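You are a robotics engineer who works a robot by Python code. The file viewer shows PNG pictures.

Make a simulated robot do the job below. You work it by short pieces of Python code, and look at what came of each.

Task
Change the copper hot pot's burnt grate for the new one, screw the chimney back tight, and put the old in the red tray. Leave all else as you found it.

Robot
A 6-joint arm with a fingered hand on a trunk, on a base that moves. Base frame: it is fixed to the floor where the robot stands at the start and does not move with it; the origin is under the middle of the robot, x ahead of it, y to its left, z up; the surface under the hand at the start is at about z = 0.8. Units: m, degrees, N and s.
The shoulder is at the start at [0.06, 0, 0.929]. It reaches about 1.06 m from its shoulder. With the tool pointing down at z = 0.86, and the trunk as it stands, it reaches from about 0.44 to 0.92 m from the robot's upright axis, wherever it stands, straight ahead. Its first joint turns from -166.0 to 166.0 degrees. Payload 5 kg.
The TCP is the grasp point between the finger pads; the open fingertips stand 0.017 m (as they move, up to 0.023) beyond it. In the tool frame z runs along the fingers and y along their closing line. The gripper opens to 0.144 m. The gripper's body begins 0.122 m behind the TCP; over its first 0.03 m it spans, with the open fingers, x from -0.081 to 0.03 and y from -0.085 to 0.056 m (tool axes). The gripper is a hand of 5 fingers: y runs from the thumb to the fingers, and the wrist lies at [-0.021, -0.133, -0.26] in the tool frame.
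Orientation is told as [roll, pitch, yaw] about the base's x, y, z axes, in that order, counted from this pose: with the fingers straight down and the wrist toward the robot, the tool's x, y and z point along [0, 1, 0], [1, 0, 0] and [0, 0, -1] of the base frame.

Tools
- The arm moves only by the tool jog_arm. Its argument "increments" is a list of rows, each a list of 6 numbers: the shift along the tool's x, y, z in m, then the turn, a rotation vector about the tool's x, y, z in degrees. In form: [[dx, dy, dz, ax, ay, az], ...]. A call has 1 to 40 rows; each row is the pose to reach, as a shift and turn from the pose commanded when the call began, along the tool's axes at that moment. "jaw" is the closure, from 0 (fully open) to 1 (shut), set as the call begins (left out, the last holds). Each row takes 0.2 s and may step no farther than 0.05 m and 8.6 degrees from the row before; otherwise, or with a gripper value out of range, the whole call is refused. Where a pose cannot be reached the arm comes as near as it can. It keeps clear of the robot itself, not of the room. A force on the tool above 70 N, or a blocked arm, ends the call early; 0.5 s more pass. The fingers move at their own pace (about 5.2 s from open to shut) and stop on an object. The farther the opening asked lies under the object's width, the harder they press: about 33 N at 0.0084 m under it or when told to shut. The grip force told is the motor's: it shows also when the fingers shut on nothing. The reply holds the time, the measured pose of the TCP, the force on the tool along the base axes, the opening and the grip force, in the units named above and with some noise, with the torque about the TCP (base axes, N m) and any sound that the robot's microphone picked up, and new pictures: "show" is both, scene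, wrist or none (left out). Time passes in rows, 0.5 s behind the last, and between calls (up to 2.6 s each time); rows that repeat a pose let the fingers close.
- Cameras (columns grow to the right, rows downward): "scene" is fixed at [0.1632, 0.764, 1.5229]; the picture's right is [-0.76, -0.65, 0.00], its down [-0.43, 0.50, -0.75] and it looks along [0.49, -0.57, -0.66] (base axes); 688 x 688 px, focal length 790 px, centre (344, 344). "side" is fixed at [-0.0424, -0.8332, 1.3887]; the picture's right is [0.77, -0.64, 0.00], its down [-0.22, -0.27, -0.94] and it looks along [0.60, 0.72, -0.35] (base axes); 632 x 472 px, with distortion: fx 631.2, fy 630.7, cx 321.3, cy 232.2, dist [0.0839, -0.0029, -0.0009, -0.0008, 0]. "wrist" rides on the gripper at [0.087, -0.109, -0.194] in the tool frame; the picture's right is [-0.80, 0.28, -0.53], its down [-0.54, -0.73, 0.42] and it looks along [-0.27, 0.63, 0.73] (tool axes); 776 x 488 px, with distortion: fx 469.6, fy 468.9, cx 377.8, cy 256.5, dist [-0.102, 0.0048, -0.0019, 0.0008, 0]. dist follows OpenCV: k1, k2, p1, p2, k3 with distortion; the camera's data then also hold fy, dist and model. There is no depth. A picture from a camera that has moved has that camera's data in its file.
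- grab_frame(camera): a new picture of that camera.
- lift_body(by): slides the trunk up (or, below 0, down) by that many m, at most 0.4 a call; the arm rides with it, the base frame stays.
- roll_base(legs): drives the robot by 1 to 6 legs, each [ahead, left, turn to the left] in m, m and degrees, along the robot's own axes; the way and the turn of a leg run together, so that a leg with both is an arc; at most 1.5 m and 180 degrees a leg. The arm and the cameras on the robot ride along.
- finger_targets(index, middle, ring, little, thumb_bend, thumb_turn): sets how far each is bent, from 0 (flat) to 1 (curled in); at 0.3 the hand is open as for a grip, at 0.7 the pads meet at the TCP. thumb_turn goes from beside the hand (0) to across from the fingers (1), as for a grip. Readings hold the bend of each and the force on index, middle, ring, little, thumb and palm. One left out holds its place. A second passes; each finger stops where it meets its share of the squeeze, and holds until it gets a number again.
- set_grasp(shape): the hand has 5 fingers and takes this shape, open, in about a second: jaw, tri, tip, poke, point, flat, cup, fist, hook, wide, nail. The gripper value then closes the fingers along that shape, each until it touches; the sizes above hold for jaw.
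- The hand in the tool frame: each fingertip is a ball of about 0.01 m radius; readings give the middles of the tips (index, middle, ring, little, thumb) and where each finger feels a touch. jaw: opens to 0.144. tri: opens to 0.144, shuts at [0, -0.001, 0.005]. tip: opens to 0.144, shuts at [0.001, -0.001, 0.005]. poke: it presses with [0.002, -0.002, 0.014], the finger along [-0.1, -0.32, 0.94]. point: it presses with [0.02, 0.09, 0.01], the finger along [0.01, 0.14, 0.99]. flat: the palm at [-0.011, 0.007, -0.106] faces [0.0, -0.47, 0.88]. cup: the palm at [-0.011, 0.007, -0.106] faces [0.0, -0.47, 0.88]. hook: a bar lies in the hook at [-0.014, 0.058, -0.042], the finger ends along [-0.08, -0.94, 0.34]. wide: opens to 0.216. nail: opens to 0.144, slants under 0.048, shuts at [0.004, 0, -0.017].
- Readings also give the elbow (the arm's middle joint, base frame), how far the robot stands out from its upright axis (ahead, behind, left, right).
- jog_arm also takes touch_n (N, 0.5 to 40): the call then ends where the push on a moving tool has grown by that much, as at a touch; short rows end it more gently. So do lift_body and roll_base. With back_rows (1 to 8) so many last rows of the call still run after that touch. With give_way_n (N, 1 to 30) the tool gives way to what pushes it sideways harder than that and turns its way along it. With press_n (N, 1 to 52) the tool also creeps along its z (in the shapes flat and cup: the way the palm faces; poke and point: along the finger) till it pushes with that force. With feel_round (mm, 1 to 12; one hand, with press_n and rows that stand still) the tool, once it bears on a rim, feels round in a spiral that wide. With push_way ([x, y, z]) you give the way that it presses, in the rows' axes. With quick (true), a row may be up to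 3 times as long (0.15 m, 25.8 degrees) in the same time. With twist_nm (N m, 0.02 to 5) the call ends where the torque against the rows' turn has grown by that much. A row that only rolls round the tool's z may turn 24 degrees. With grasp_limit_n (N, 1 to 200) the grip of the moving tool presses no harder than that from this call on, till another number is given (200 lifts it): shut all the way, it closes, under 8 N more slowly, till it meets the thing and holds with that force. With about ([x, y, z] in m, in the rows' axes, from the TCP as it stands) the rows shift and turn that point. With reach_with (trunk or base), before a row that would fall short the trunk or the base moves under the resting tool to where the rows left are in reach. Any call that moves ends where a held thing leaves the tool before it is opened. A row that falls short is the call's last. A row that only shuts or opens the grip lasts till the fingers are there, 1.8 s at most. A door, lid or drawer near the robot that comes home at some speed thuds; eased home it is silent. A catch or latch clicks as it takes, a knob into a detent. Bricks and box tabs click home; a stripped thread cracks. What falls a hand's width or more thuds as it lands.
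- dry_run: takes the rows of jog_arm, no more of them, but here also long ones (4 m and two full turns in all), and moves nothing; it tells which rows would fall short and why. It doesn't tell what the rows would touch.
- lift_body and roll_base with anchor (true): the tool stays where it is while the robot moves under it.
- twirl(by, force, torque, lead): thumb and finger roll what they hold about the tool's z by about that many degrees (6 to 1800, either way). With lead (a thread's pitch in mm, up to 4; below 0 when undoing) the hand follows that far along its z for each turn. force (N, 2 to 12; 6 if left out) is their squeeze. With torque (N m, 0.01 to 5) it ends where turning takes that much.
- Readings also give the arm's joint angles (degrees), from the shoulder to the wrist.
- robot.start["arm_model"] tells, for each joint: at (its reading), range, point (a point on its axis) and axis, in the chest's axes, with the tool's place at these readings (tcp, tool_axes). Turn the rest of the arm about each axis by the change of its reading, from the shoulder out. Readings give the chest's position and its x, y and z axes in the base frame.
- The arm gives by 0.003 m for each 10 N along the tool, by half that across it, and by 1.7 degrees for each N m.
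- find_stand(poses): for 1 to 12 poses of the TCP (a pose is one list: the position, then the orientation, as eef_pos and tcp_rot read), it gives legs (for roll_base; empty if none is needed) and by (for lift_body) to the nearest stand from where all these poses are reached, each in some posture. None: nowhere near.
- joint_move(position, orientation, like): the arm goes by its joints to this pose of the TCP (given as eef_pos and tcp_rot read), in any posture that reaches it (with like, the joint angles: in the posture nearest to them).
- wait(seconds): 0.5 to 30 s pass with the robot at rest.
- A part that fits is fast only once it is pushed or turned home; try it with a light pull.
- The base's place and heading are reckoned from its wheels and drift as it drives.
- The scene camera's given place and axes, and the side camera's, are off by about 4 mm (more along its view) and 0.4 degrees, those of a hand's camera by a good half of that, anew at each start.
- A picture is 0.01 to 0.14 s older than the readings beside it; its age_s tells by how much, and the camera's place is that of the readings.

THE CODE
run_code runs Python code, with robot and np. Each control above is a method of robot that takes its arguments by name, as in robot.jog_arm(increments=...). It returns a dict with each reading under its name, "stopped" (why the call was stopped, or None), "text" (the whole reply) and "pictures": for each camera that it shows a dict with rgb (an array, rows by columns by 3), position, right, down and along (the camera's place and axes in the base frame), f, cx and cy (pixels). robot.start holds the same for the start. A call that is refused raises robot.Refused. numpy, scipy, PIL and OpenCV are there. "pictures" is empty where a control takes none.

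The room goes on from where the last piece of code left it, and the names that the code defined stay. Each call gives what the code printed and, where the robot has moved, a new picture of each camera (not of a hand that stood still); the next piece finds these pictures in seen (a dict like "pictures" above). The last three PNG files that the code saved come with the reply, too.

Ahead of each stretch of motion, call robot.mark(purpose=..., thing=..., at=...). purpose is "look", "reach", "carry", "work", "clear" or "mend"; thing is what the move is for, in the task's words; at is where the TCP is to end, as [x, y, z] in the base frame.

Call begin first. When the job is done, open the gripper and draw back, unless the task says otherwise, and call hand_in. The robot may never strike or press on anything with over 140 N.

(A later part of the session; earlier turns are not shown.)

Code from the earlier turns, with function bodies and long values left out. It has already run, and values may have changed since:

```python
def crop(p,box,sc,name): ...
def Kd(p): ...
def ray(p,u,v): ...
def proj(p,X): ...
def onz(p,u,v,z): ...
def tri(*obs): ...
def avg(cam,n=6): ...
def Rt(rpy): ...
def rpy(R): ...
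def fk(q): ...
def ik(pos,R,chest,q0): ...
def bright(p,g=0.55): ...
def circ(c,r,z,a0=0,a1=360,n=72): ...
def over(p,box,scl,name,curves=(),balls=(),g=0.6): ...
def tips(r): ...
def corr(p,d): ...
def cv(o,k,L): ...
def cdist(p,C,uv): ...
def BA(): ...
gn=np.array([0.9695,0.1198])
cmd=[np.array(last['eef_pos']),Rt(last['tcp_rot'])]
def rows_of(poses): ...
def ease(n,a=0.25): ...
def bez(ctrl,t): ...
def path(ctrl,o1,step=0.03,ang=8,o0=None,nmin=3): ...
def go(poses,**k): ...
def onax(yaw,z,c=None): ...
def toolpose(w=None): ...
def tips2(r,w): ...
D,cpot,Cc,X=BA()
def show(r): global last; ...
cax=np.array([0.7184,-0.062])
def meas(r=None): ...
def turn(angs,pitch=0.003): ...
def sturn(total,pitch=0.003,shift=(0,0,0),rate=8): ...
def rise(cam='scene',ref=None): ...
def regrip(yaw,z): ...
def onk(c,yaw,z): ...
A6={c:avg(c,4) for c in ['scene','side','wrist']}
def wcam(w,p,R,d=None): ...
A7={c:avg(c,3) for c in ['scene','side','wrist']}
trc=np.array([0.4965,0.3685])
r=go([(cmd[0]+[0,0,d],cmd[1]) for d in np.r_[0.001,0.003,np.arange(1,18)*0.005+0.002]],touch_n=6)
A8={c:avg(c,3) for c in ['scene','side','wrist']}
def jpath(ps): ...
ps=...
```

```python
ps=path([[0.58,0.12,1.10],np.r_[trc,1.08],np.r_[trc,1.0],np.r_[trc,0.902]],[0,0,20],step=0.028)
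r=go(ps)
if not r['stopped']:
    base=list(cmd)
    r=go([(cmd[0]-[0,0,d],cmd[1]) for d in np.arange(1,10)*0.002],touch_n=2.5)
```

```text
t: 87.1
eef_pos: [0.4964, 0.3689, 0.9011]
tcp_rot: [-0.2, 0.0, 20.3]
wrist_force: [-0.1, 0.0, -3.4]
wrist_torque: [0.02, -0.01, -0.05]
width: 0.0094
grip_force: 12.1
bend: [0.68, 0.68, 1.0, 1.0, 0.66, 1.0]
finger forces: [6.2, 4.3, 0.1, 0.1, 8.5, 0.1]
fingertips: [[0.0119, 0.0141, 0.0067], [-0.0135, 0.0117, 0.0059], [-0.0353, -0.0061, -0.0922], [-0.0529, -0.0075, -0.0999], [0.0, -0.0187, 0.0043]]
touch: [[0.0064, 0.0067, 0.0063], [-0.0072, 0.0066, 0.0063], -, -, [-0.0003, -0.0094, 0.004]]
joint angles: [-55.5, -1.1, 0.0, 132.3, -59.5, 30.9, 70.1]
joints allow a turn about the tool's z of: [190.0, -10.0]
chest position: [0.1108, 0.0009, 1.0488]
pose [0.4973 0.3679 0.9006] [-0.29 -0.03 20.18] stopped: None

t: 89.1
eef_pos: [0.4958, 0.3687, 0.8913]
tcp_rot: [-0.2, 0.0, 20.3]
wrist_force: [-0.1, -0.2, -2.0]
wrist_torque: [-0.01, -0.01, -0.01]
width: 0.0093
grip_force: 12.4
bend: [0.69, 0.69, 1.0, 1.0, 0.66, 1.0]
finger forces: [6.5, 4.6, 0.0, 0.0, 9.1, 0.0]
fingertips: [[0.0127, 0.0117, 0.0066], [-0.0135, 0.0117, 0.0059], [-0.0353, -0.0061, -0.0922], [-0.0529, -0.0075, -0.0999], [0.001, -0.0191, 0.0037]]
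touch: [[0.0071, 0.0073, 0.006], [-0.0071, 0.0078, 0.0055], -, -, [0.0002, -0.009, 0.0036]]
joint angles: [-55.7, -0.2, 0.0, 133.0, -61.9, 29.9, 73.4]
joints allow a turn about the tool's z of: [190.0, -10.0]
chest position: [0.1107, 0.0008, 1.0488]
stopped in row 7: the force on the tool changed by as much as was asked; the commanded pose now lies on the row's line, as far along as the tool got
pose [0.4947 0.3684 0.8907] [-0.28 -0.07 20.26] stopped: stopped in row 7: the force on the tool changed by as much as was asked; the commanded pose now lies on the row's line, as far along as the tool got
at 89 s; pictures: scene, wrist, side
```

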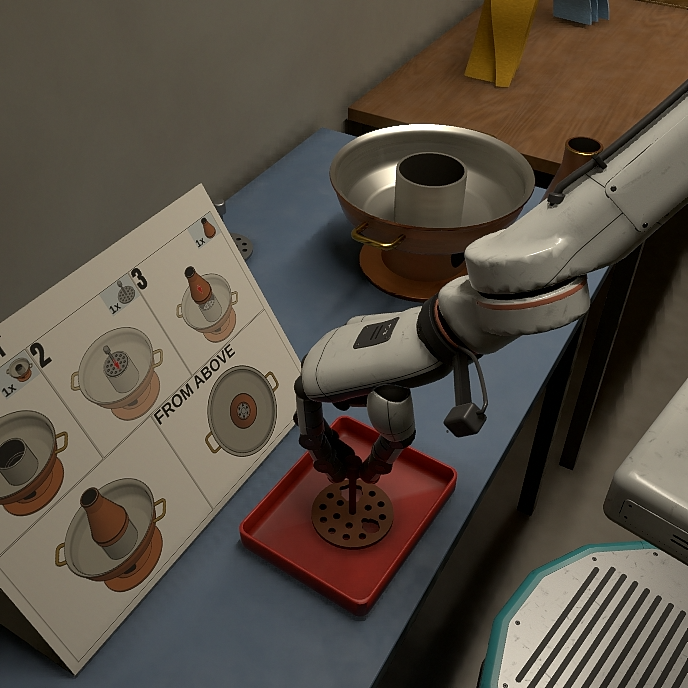

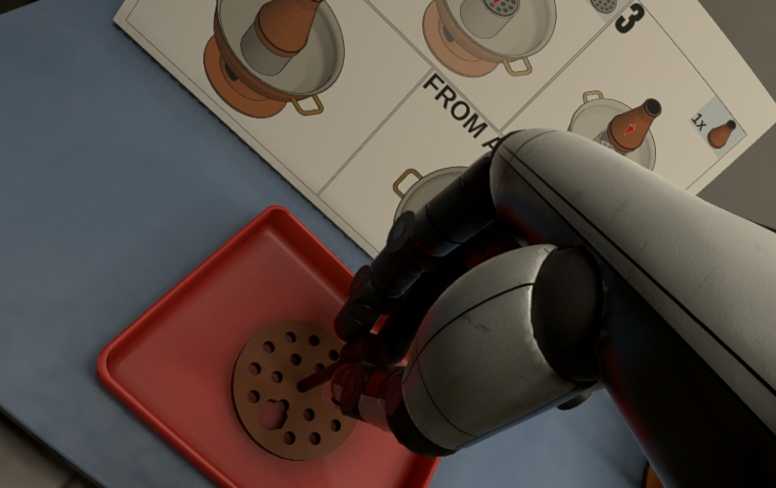

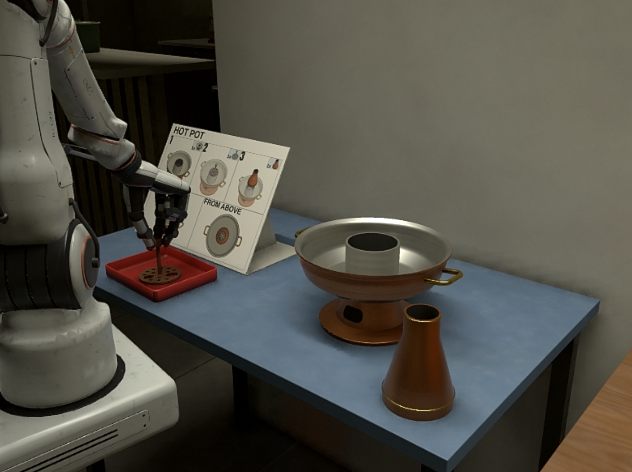

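```python
cmd[:]=[np.r_[base[0][:2],0.8915],base[1]]
sv=list(cmd);cmd[0]=cmd[0]+[0,0,0.04]
pn=np.array([0.9685,0.1197,0.925])
ps=path([cmd[0]+[0,0,0.12],[0.55,0.08,1.06],[0.80,0.10,1.07],[0.9685,0.1197,1.08],[0.9685,0.1197,1.02],pn],[0,0,-30],step=0.03)
print(len(ps),jpath(ps))
card=np.array([[0.645,0.259,0.8]])+np.linspace(0,1,20)[:,None,None]*np.array([0.125,0.026,0.27])+np.linspace(0,1,30)[None,:,None]*np.array([-0.072,0.41,0])
card=card.reshape(-1,3)
hand=np.array([[x,y,z] for x in(-0.082,-0.02,0.034) for y in(-0.06,0,0.08) for z in(0.02,-0.04,-0.1,-0.15)]+[[0.11,-0.109,-0.18],[0.04,-0.133,-0.22]])
nw=np.array([0.984,0.178,0]);w0=np.array([1.135,-0.293,0])
def clear(ps):
    for p,R in ps:
        H=p+hand@R.T
        dc=np.linalg.norm(H[:,None]-card[None],axis=2).min()
        db=np.hypot(np.maximum(np.linalg.norm(H[:,:2]-cax,axis=1)-0.19,0),np.maximum(H[:,2]-0.962,0)).min()
        print(p,round(dc,3),round(db,3),round(((w0-H)@nw).min(),3))
clear(ps);ps_new=ps;cmd[:]=sv
pm,Rm=np.array([0.7185,-0.0623,1.0112]),Rt([0,0,0.2])
L=[pm+np.array([[x,y,z] for z in np.linspace(-0.13,0.01,30)])@Rm.T for x,y in[(0.015,0.06),(0.015,0.07),(0.015,0.08)]]
over(corr(A6['scene'],D['scene']),(360,0,520,170),6,'a.png',L)
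L=[pm+np.array([[x,y,z] for z in np.linspace(-0.13,0.01,30)])@Rm.T for x,y in[(-0.015,0.06),(-0.015,0.07),(-0.015,0.08)]]
over(corr(A6['side'],D['side']),(320,110,450,240),8,'b.png',L)
```

```text
30 (array([-14.,  48.,   0.,  58., -49.,  59.,  44.]), array([ 4.1,  5.6,  0. ,  6.9,  8.4,  4.9, 12. ]), np.float64(29.9), np.float64(0.0))
[0.4965 0.3684 0.934 ] 0.08 0.209 0.418
[0.4967 0.3677 0.9413] 0.084 0.207 0.419
[0.4974 0.3643 0.9532] 0.09 0.202 0.42
[0.4997 0.3561 0.9681] 0.097 0.192 0.42
[0.5046 0.3415 0.9841] 0.103 0.175 0.42
[0.5133 0.3209 0.9995] 0.108 0.151 0.418
[0.5256 0.2974 1.0126] 0.11 0.125 0.413
[0.5406 0.2741 1.023 ] 0.105 0.1 0.404
[0.558  0.2516 1.0314] 0.096 0.08 0.389
[0.5776 0.2305 1.0383] 0.083 0.066 0.373
[0.5992 0.2111 1.0439] 0.071 0.063 0.354
[0.6225 0.1934 1.0486] 0.067 0.067 0.333
[0.6474 0.1776 1.0523] 0.073 0.07 0.311
[0.6734 0.1638 1.0552] 0.088 0.073 0.287
[0.7005 0.1519 1.0573] 0.105 0.075 0.262
[0.7283 0.1419 1.0586] 0.107 0.077 0.236
[0.7568 0.1337 1.0592] 0.113 0.077 0.209
[0.7857 0.1273 1.0588] 0.11 0.077 0.182
[0.8149 0.1224 1.0573] 0.113 0.075 0.154
[0.8442 0.119  1.0545] 0.121 0.072 0.126
[0.8733 0.117  1.0497] 0.132 0.068 0.098
[0.9019 0.1164 1.0421] 0.146 0.06 0.07
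[0.9289 0.1169 1.0298] 0.163 0.048 0.044
[0.951  0.1181 1.0104] 0.175 0.029 0.023
[0.9631 0.1191 0.9863] 0.173 0.015 0.011
[0.9672 0.1196 0.9645] 0.165 0.018 0.008
[0.9683 0.1197 0.9472] 0.155 0.02 0.007
[0.9685 0.1197 0.9349] 0.148 0.021 0.007
[0.9685 0.1197 0.9275] 0.144 0.021 0.007
[0.9685 0.1197 0.925 ] 0.143 0.021 0.007
at 89 s; pictures: a.png, b.png
```

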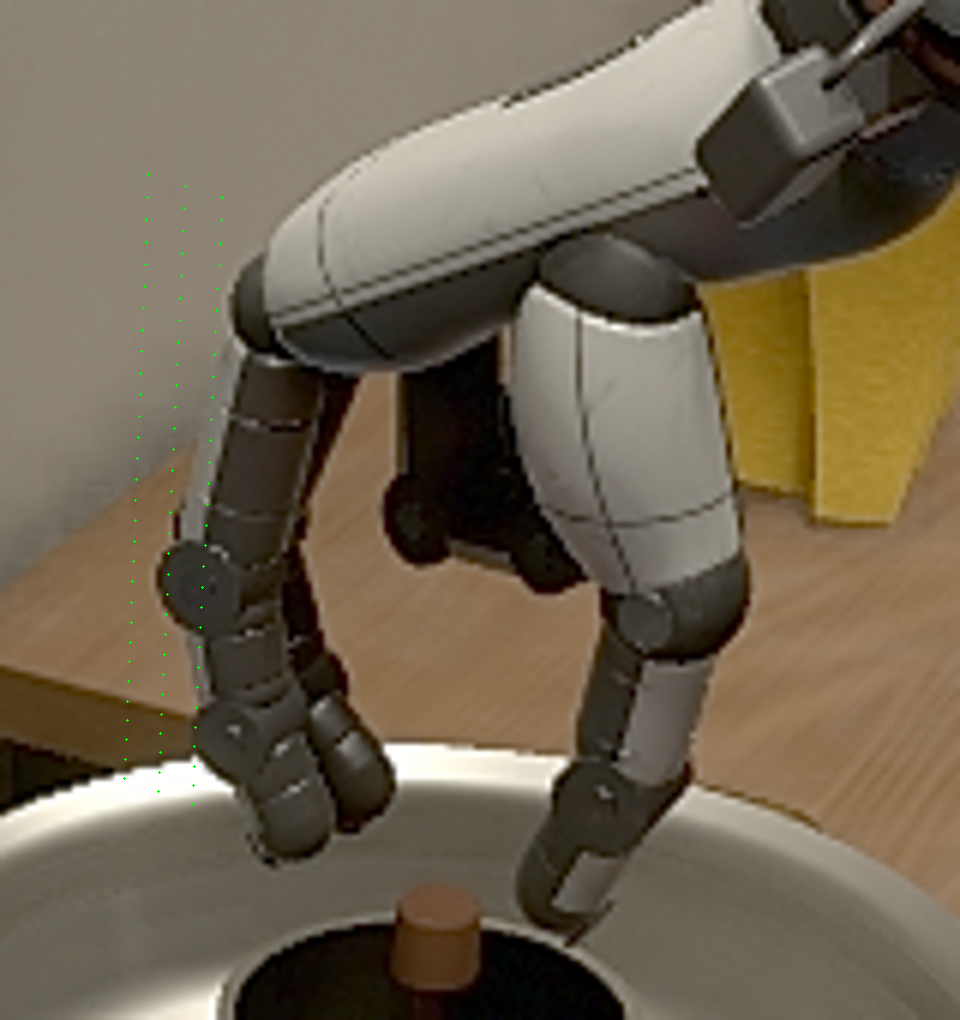

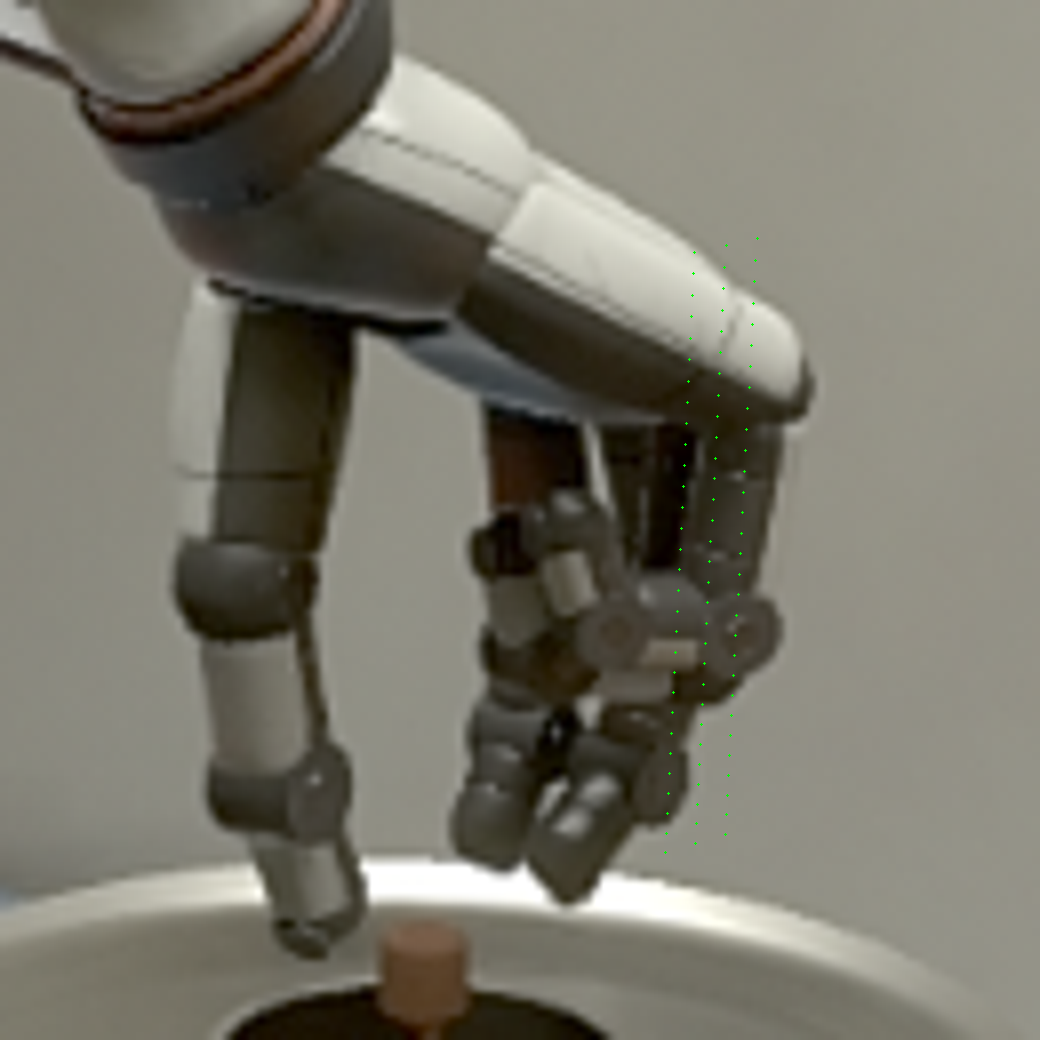

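```python
robot.mark(purpose='clear',thing='burnt grate',at=[0.4965,0.3685,0.9315])
r=go([tuple(cmd)]*2+[(cmd[0]+[0,0,d],cmd[1]) for d in (0.004,0.013,0.026,0.04)],jaw=0.71)
robot.mark(purpose='reach',thing='new grate',at=[0.9685,0.1197,0.886])
if not r['stopped']:
    d=robot.dry_run(increments=rows_of(ps_new))['text'];print(d)
    if d.startswith('every row'): r=go(ps_new)
```

```text
t: 91.9
eef_pos: [0.4965, 0.3687, 0.9319]
tcp_rot: [-0.2, 0.0, 20.2]
wrist_force: [-0.1, -0.8, 0.7]
wrist_torque: [-0.02, 0.0, -0.02]
width: 0.0421
grip_force: 0.0
bend: [0.58, 0.59, 0.95, 0.96, 0.58, 1.0]
finger forces: [0.0, 0.0, 0.1, 0.0, 0.0, 0.1]
fingertips: [[0.0119, 0.0309, 0.0056], [-0.0128, 0.0294, 0.0044], [-0.0354, -0.0102, -0.079], [-0.0526, -0.0109, -0.0876], [-0.0003, -0.0314, 0.0036]]
joint angles: [-55.4, -4.4, 0.0, 130.7, -53.7, 34.7, 61.3]
joints allow a turn about the tool's z of: [190.0, -10.0]
chest position: [0.1107, 0.0007, 1.0488]
pose [0.495  0.3691 0.9307] [-0.2   0.04 20.22] stopped: None

every row is in reach
fingertips at the last pose, as now bent (base frame): [[1.002, 0.115, 0.919], [0.988, 0.094, 0.92], [0.943, 0.095, 1.004], [0.933, 0.081, 1.013], [0.941, 0.136, 0.921]]
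t: 98.9
eef_pos: [0.9686, 0.1198, 0.926]
tcp_rot: [0.0, -0.1, -29.7]
wrist_force: [0.5, -0.2, 0.0]
wrist_torque: [-0.01, 0.02, 0.01]
width: 0.0421
grip_force: 0.1
bend: [0.58, 0.59, 0.95, 0.96, 0.58, 1.0]
finger forces: [0.1, 0.1, 0.1, 0.0, 0.1, 0.0]
fingertips: [[0.0119, 0.0309, 0.0056], [-0.0128, 0.0294, 0.0044], [-0.0354, -0.0102, -0.079], [-0.0526, -0.0109, -0.0876], [-0.0003, -0.0314, 0.0036]]
joint angles: [-13.8, 46.5, 0.0, 59.5, -48.5, 58.6, 44.0]
joints allow a turn about the tool's z of: [30.0, -90.0]
chest position: [0.1119, 0.0003, 1.0485]
pose [0.9674 0.1193 0.9257] [  0.    -0.02 -29.67] stopped: None
at 99 s; pictures: scene, wrist, side
```

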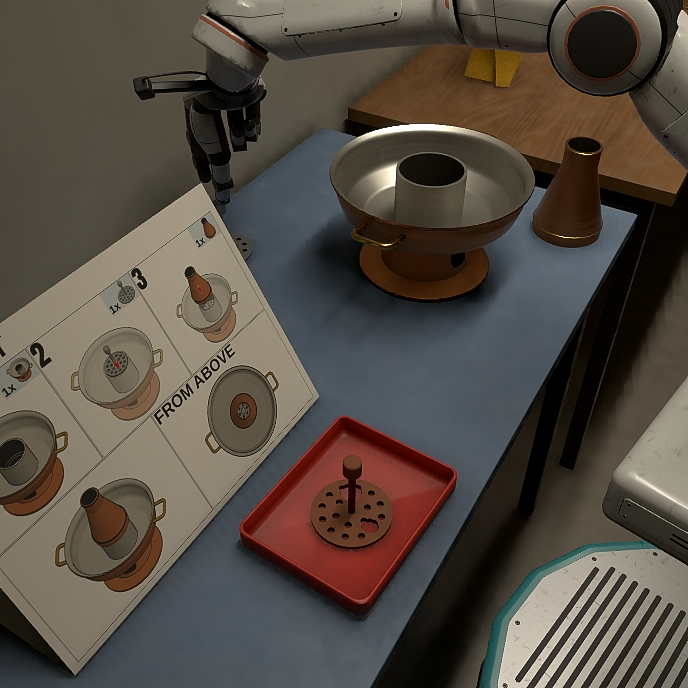

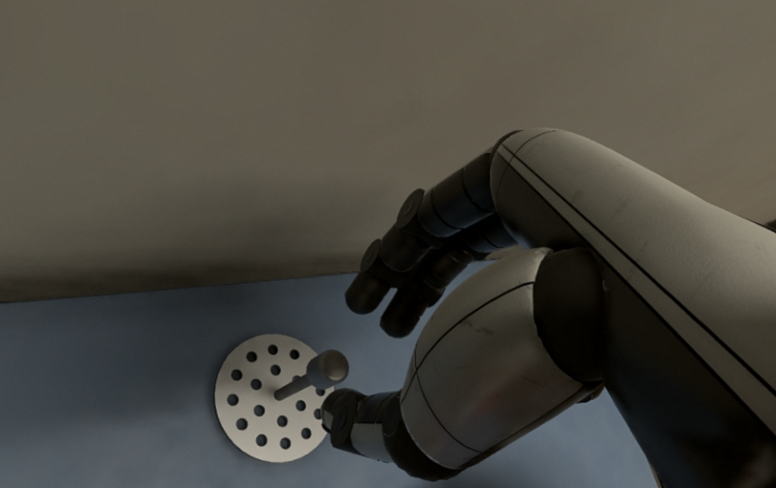

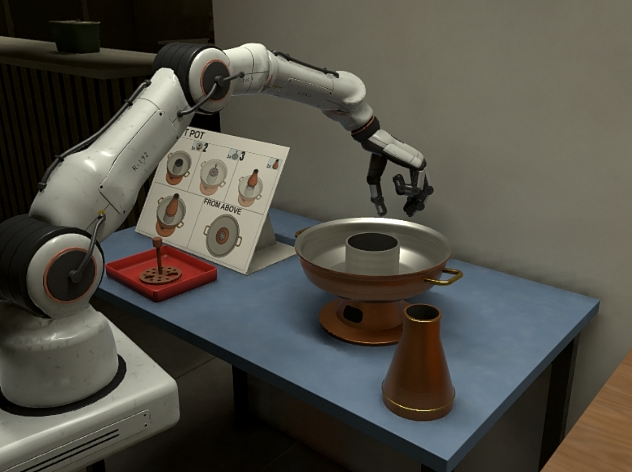

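```python
A9={'wrist':avg('wrist',4)};pm,Rm=meas();print(pm)
Vw=wcam(A9['wrist'],pm,Rm)
cc=[circ(gn,0.0445,0.805),circ(gn,0.01,0.8895,n=16),np.array([[*gn,0.805]])]
over(Vw,(200,320,380,480),6,'a.png',cc)
W7=wcam(A7['wrist'],np.zeros(3),np.eye(3));W8=wcam(A8['wrist'],np.zeros(3),np.eye(3))
cc=[circ((0,0),0.0445,0.0805),circ((0,0),0.01,-0.004,n=16),np.array([[0,0,0.0805]])]
over(W7,(220,300,400,480),6,'b.png',cc);over(W8,(220,300,400,480),6,'c.png',cc)
```

```text
[0.968  0.1196 0.9259]
at 99 s; pictures: a.png, b.png, c.png
```

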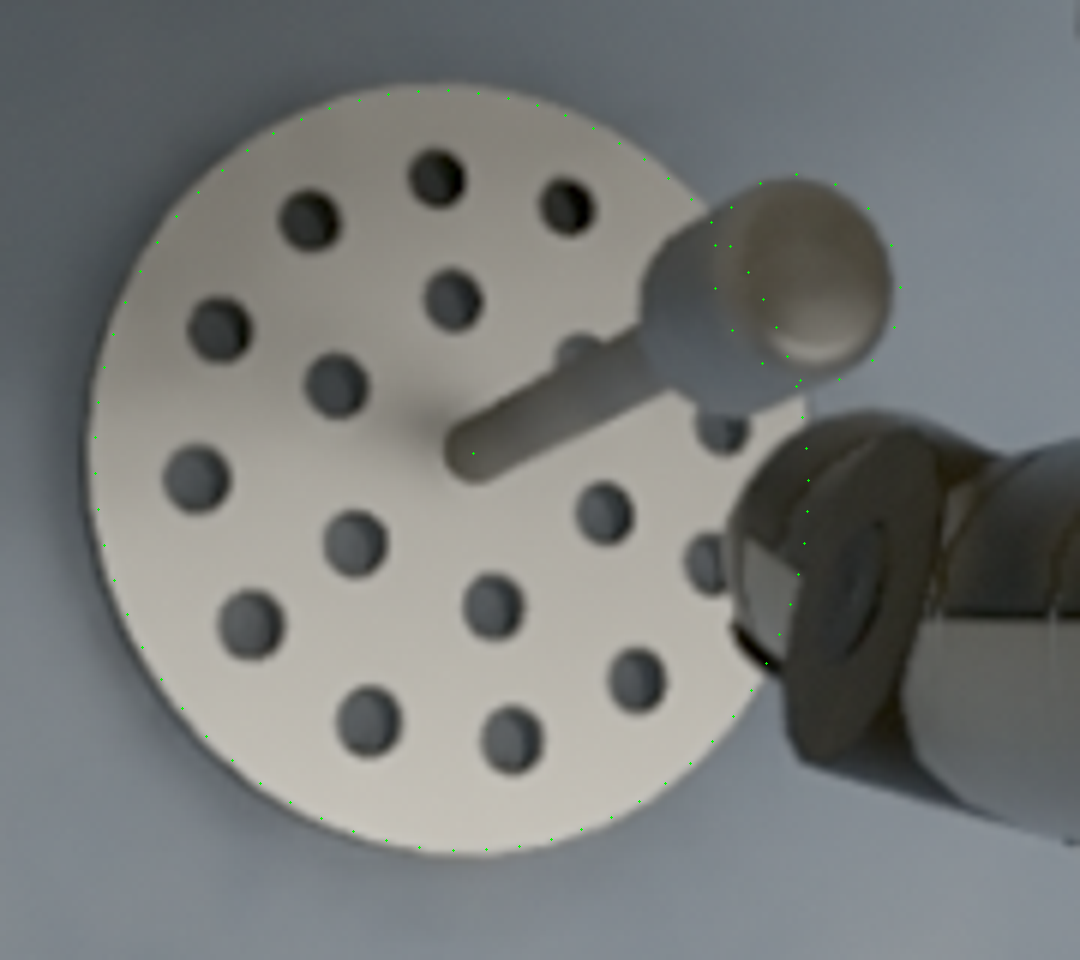

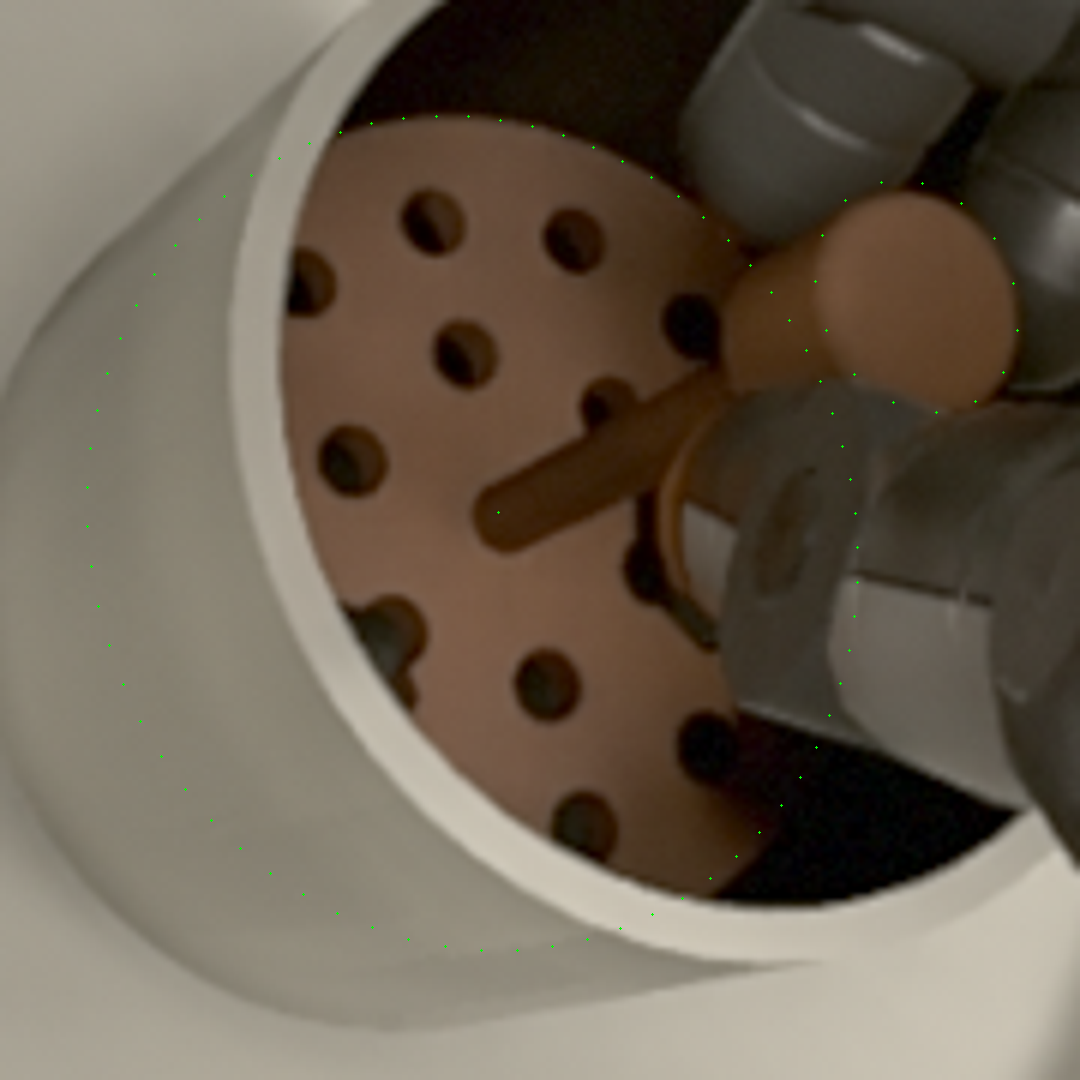

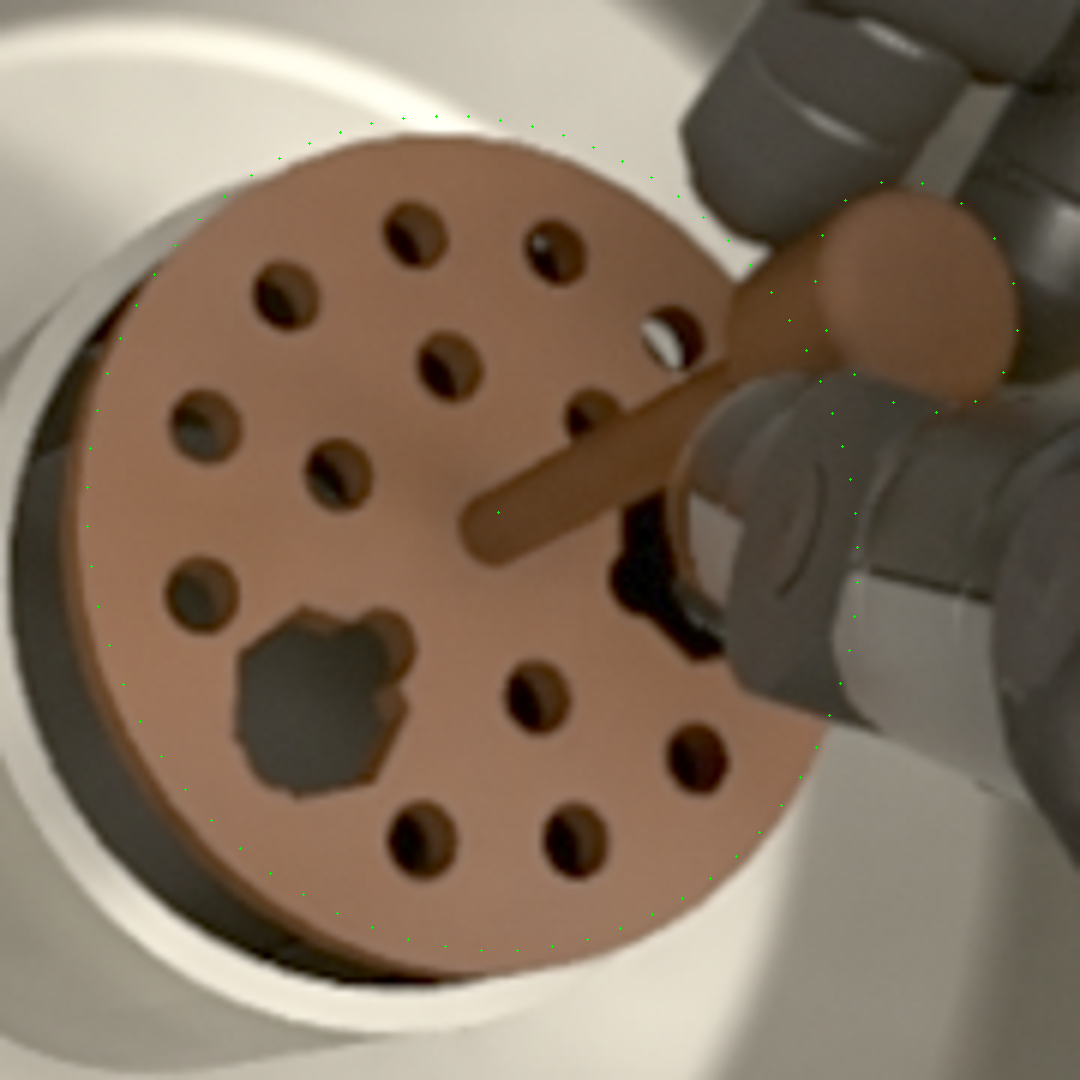

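```python
r=go(path([[0.9699,0.1197,0.8855]],[0,0,-30],step=0.009),jaw=0.75)
if not r['stopped'] and np.linalg.norm(r['wrist_force'])<4:
    r=go([tuple(cmd)]*3,jaw=1,grasp_limit_n=12)
```

```text
t: 100.4
eef_pos: [0.9698, 0.1199, 0.887]
tcp_rot: [0.0, 0.0, -29.7]
wrist_force: [0.7, -0.6, -0.6]
wrist_torque: [0.02, 0.0, 0.04]
width: 0.0369
grip_force: 0.0
bend: [0.6, 0.6, 0.95, 0.96, 0.6, 1.0]
finger forces: [0.0, 0.1, 0.0, 0.0, 0.0, 0.0]
fingertips: [[0.0117, 0.0275, 0.0053], [-0.0118, 0.0278, 0.0048], [-0.0354, -0.0102, -0.079], [-0.0522, -0.0119, -0.0878], [0.0, -0.029, 0.0044]]
joint angles: [-13.8, 48.7, 0.0, 61.3, -49.3, 54.8, 48.1]
joints allow a turn about the tool's z of: [30.0, -90.0]
chest position: [0.112, 0.0003, 1.0485]
pose [0.9685 0.1188 0.8858] [ -0.05  -0.04 -29.67] stopped: None

t: 102.8
eef_pos: [0.9697, 0.1199, 0.8871]
tcp_rot: [0.0, 0.0, -29.7]
wrist_force: [0.0, 0.8, 0.2]
mean force: [-0.23, -0.08, 0.1]
wrist_torque: [0.01, 0.06, -0.03]
width: 0.0102
grip_force: 8.1
bend: [0.68, 0.69, 1.0, 1.0, 0.66, 1.0]
finger forces: [4.0, 2.6, 0.0, 0.1, 6.8, 0.0]
fingertips: [[0.0123, 0.0136, 0.0056], [-0.0127, 0.0121, 0.005], [-0.035, -0.009, -0.0906], [-0.0517, -0.0089, -0.0977], [-0.0002, -0.0183, 0.0035]]
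touch: [[0.0082, 0.0084, 0.0062], [-0.0061, 0.0066, 0.0048], -, -, [-0.0007, -0.0088, 0.0044]]
joint angles: [-13.8, 48.7, 0.0, 61.4, -49.3, 54.7, 48.2]
joints allow a turn about the tool's z of: [30.0, -90.0]
chest position: [0.1119, 0.0003, 1.0485]
pose [0.9685 0.1189 0.8858] [ -0.05  -0.07 -29.69] stopped: None
at 103 s; pictures: scene, wrist, side
```

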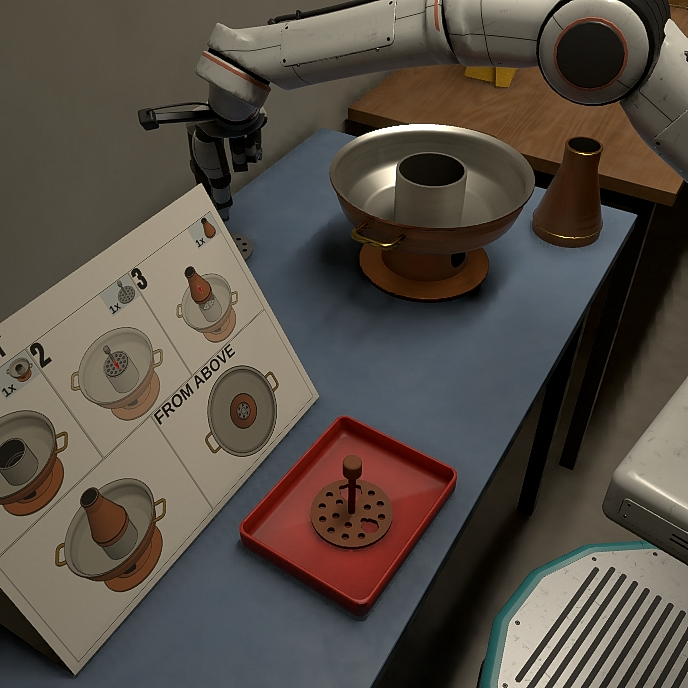

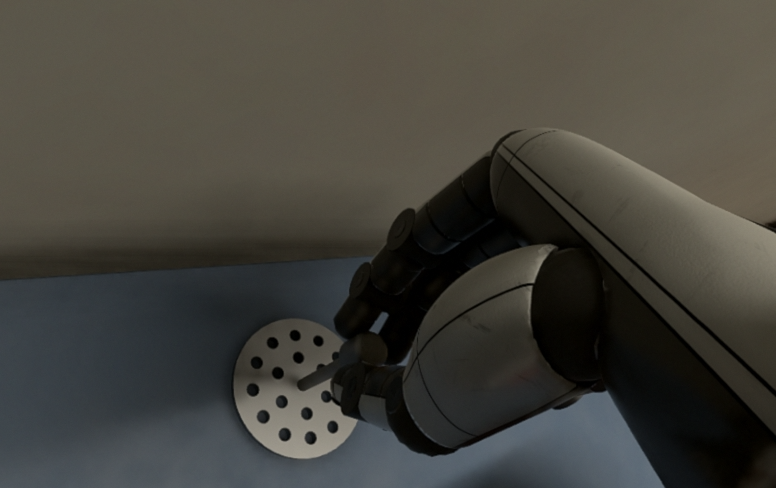

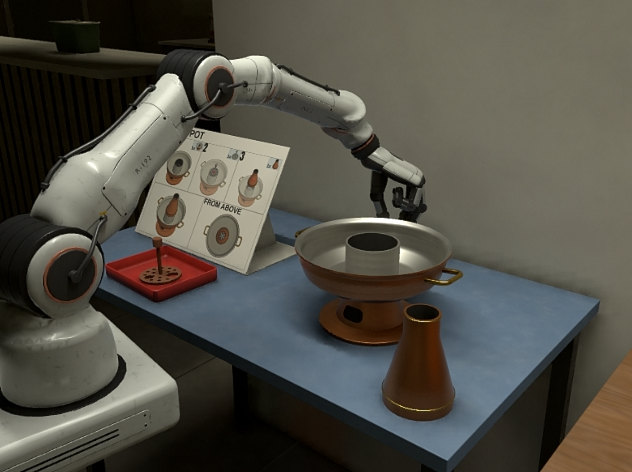

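```python
A10={'wrist':avg('wrist',3)}
robot.mark(purpose='carry',thing='new grate',at=[0.718,-0.062,0.987])
pt=np.array([0.7185,-0.062,1.063])
ps=path([cmd[0]+[0,0,0.15],cmd[0]+[-0.02,-0.015,0.25],[0.82,0.01,1.11],pt+[0,0,0.05],pt],[0,0,0],step=0.025)
print(np.array([[np.linalg.norm(p[:2]-cax),p[2]-0.086] for p,R in ps]).T,jpath(ps))
d=robot.dry_run(increments=rows_of(ps))['text'];print(d)
if d.startswith('every row'): r=go(ps)
```

```text
[[0.3103 0.3102 0.31   0.3093 0.3074 0.3038 0.298  0.2892 0.2768 0.2605
  0.241  0.219  0.1957 0.1715 0.1469 0.1222 0.0975 0.0728 0.0485 0.0264
  0.0107 0.0024 0.0002 0.0001]
 [0.8021 0.8098 0.8227 0.8407 0.8638 0.8882 0.9123 0.9354 0.9568 0.9754
  0.9905 1.0019 1.0099 1.0152 1.0183 1.0194 1.0188 1.0165 1.0121 1.0054
  0.9967 0.987  0.9796 0.977 ]] (array([ 11.,  -3.,   0., 110.,   0.,  43., -29.]), array([2.4, 3.9, 0. , 4.5, 3.9, 1.7, 5.5]), np.float64(43.3), np.float64(0.0))
every row is in reach
fingertips at the last pose, as now bent (base frame): [[0.733, -0.05, 1.057], [0.731, -0.075, 1.058], [0.71, -0.097, 1.153], [0.71, -0.114, 1.161], [0.701, -0.062, 1.059]]
t: 108.8
eef_pos: [0.7186, -0.0602, 1.062]
tcp_rot: [-0.1, -0.1, 0.1]
wrist_force: [-1.0, -0.9, -3.1]
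wrist_torque: [-0.02, 0.01, -0.03]
width: 0.0087
grip_force: 12.1
bend: [0.67, 0.69, 1.0, 1.0, 0.67, 1.0]
finger forces: [7.3, 5.0, 0.1, 0.0, 10.0, 0.0]
fingertips: [[0.0128, 0.014, 0.0061], [-0.0117, 0.0131, 0.0047], [-0.0361, -0.0057, -0.0932], [-0.0527, -0.0081, -0.1], [0.0, -0.017, 0.0032]]
touch: [[0.0086, 0.0084, 0.0062], [-0.0063, 0.0083, 0.0047], -, -, [0.0017, -0.0074, 0.0048]]
joint angles: [11.5, -3.6, 0.0, 110.3, 0.2, 43.4, -29.7]
joints allow a turn about the tool's z of: [150.0, -100.0]
chest position: [0.113, -0.0001, 1.047]
pose [ 0.7184 -0.0616  1.0631] [-0.02 -0.06  0.29] stopped: None
at 109 s; pictures: scene, wrist, side
```

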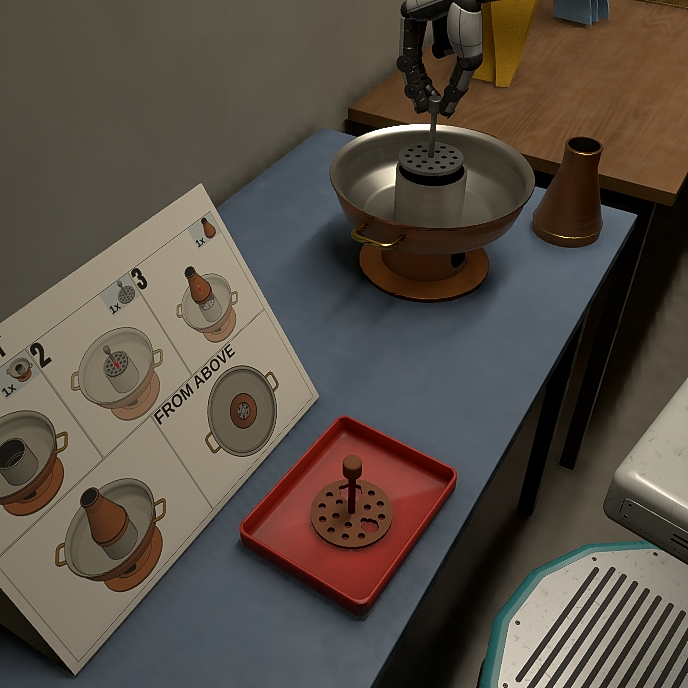

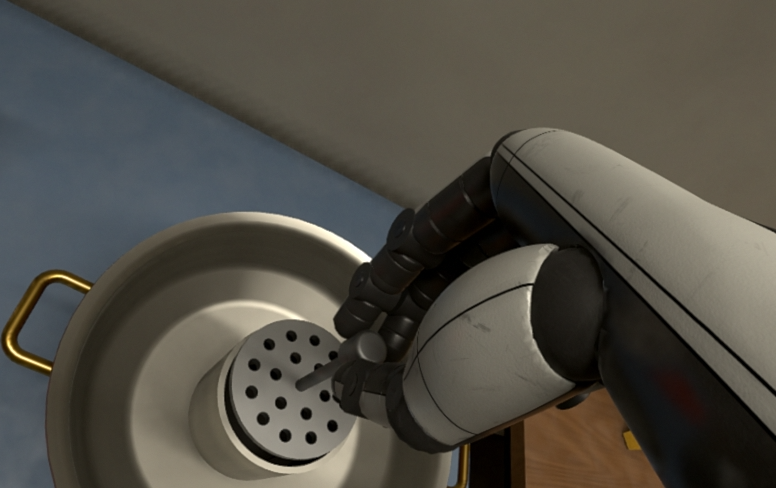

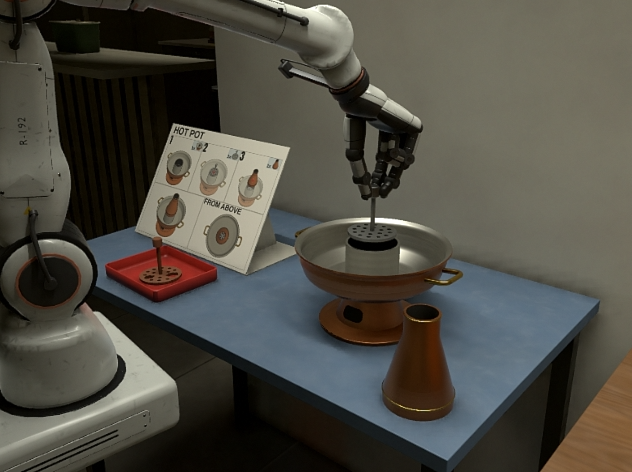

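```python
A11={c:avg(c,5) for c in ['scene','side','wrist']};pm,Rm=meas()
Vw=wcam(A11['wrist'],pm,Rm);Vs=corr(A11['scene'],D['scene']);Vd=corr(A11['side'],D['side'])
ct=np.array([0.7173,-0.0619])
cc=[circ(ct,0.0455,0.9627),circ(ct,0.0447,0.9835),np.array([[*ct,0.9835]])]
over(Vs,(385,85,480,200),10,'a.png',cc);over(Vd,(335,180,410,260),13,'b.png',cc);over(Vw,(200,300,400,488),5.5,'c.png',cc)
```

```text
at 109 s; pictures: a.png, b.png, c.png
```

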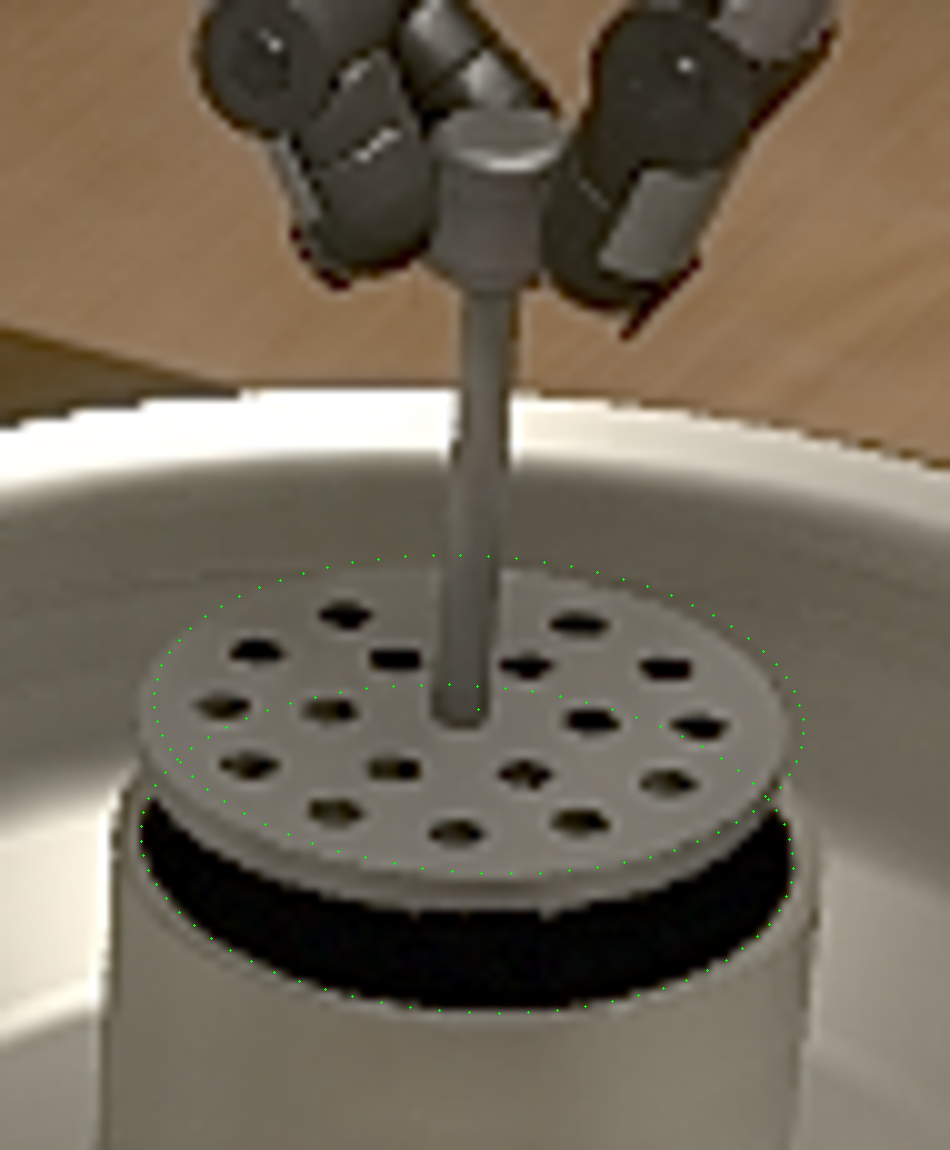

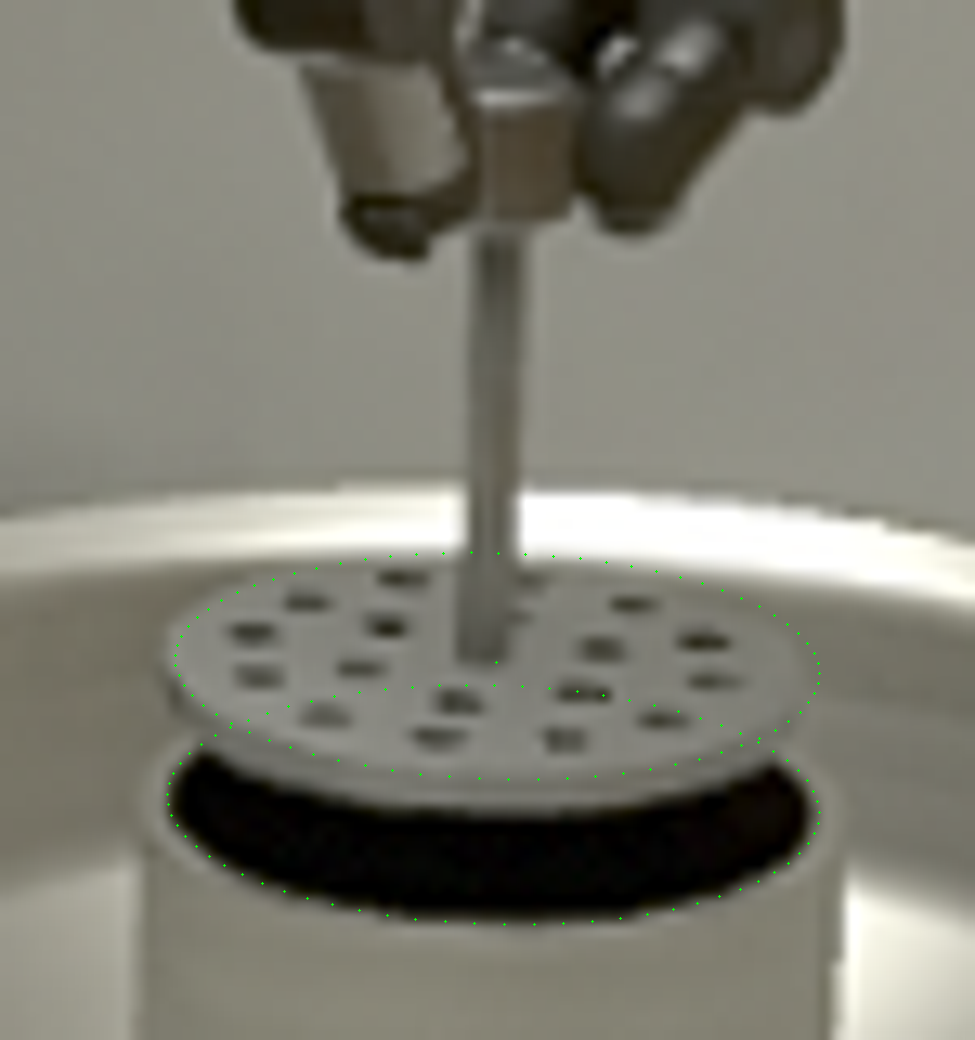

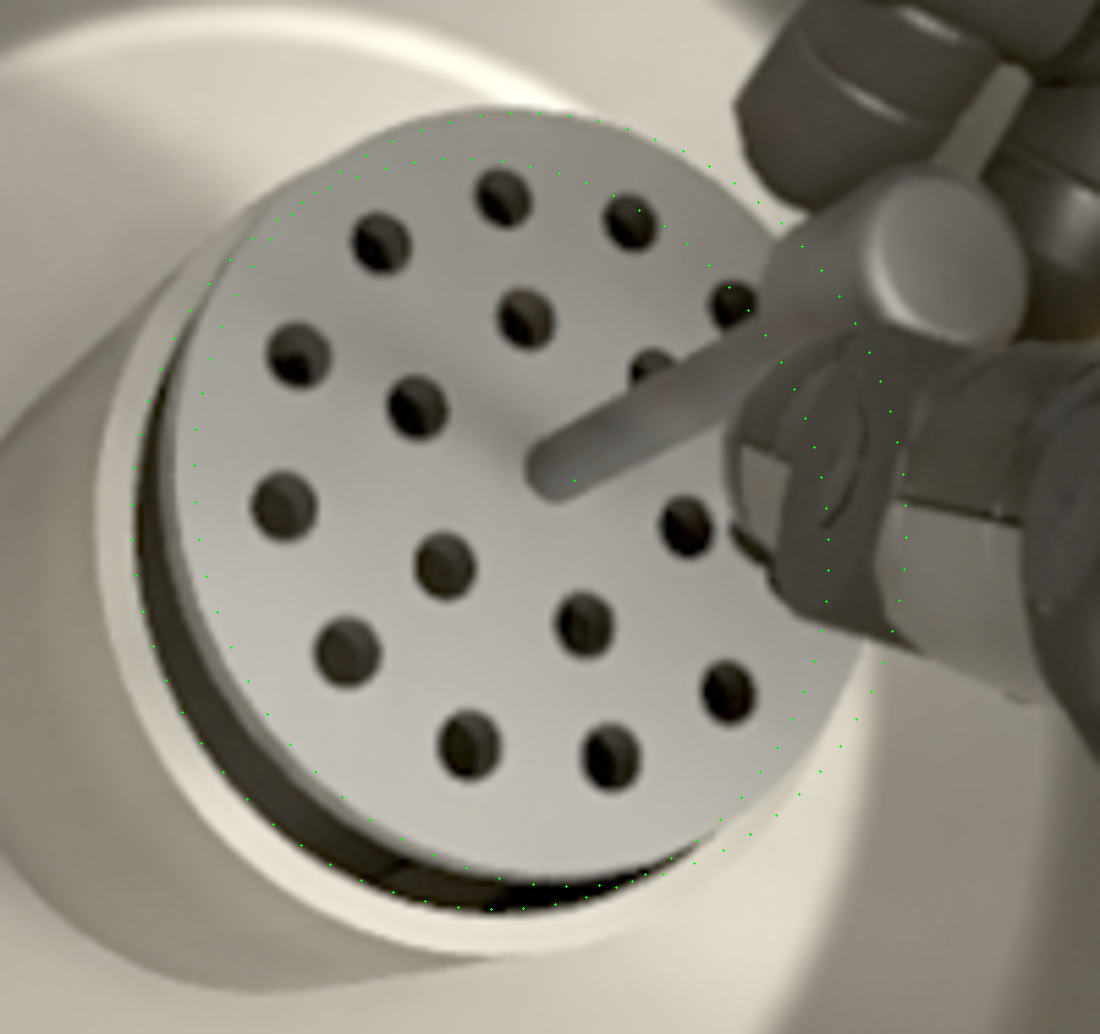

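```python
base=[cmd[0]+[0,-0.0028,0],cmd[1]]
ds=np.r_[0.002,0.005,0.008,0.011,0.014,0.017,0.02,np.arange(0.025,0.0701,0.005),0.073,0.0755,0.078,0.080,0.082]
r=go([(base[0]-[0,0,d],base[1]) for d in ds],touch_n=3)
```

```text
t: 113.4
eef_pos: [0.7191, -0.0661, 0.9895]
tcp_rot: [0.0, 0.0, 0.1]
wrist_force: [0.5, 0.5, -2.6]
wrist_torque: [-0.03, -0.01, -0.01]
width: 0.0081
grip_force: 12.4
bend: [0.67, 0.69, 1.0, 1.0, 0.67, 1.0]
finger forces: [7.4, 3.5, 0.0, 0.0, 9.8, 0.0]
fingertips: [[0.0128, 0.014, 0.0061], [-0.013, 0.0123, 0.0066], [-0.0361, -0.0057, -0.0932], [-0.0527, -0.0081, -0.1], [0.0, -0.017, 0.0032]]
touch: [[0.0086, 0.0079, 0.0062], [-0.0068, 0.0072, 0.0056], -, -, [0.0021, -0.0083, 0.0054]]
joint angles: [12.1, 0.2, 0.0, 117.1, 8.0, 31.5, -32.1]
joints allow a turn about the tool's z of: [0.0, -110.0]
chest position: [0.113, -0.0001, 1.047]
stopped in row 21: the force on the tool changed by as much as was asked; the commanded pose now lies on the row's line, as far along as the tool got
pose [ 0.719  -0.0656  0.9883] [-0.01 -0.01  0.35] stopped: stopped in row 21: the force on the tool changed by as much as was asked; the commanded pose now lies on the row's line, as far along as the tool got
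at 113 s; pictures: scene, wrist, side
```

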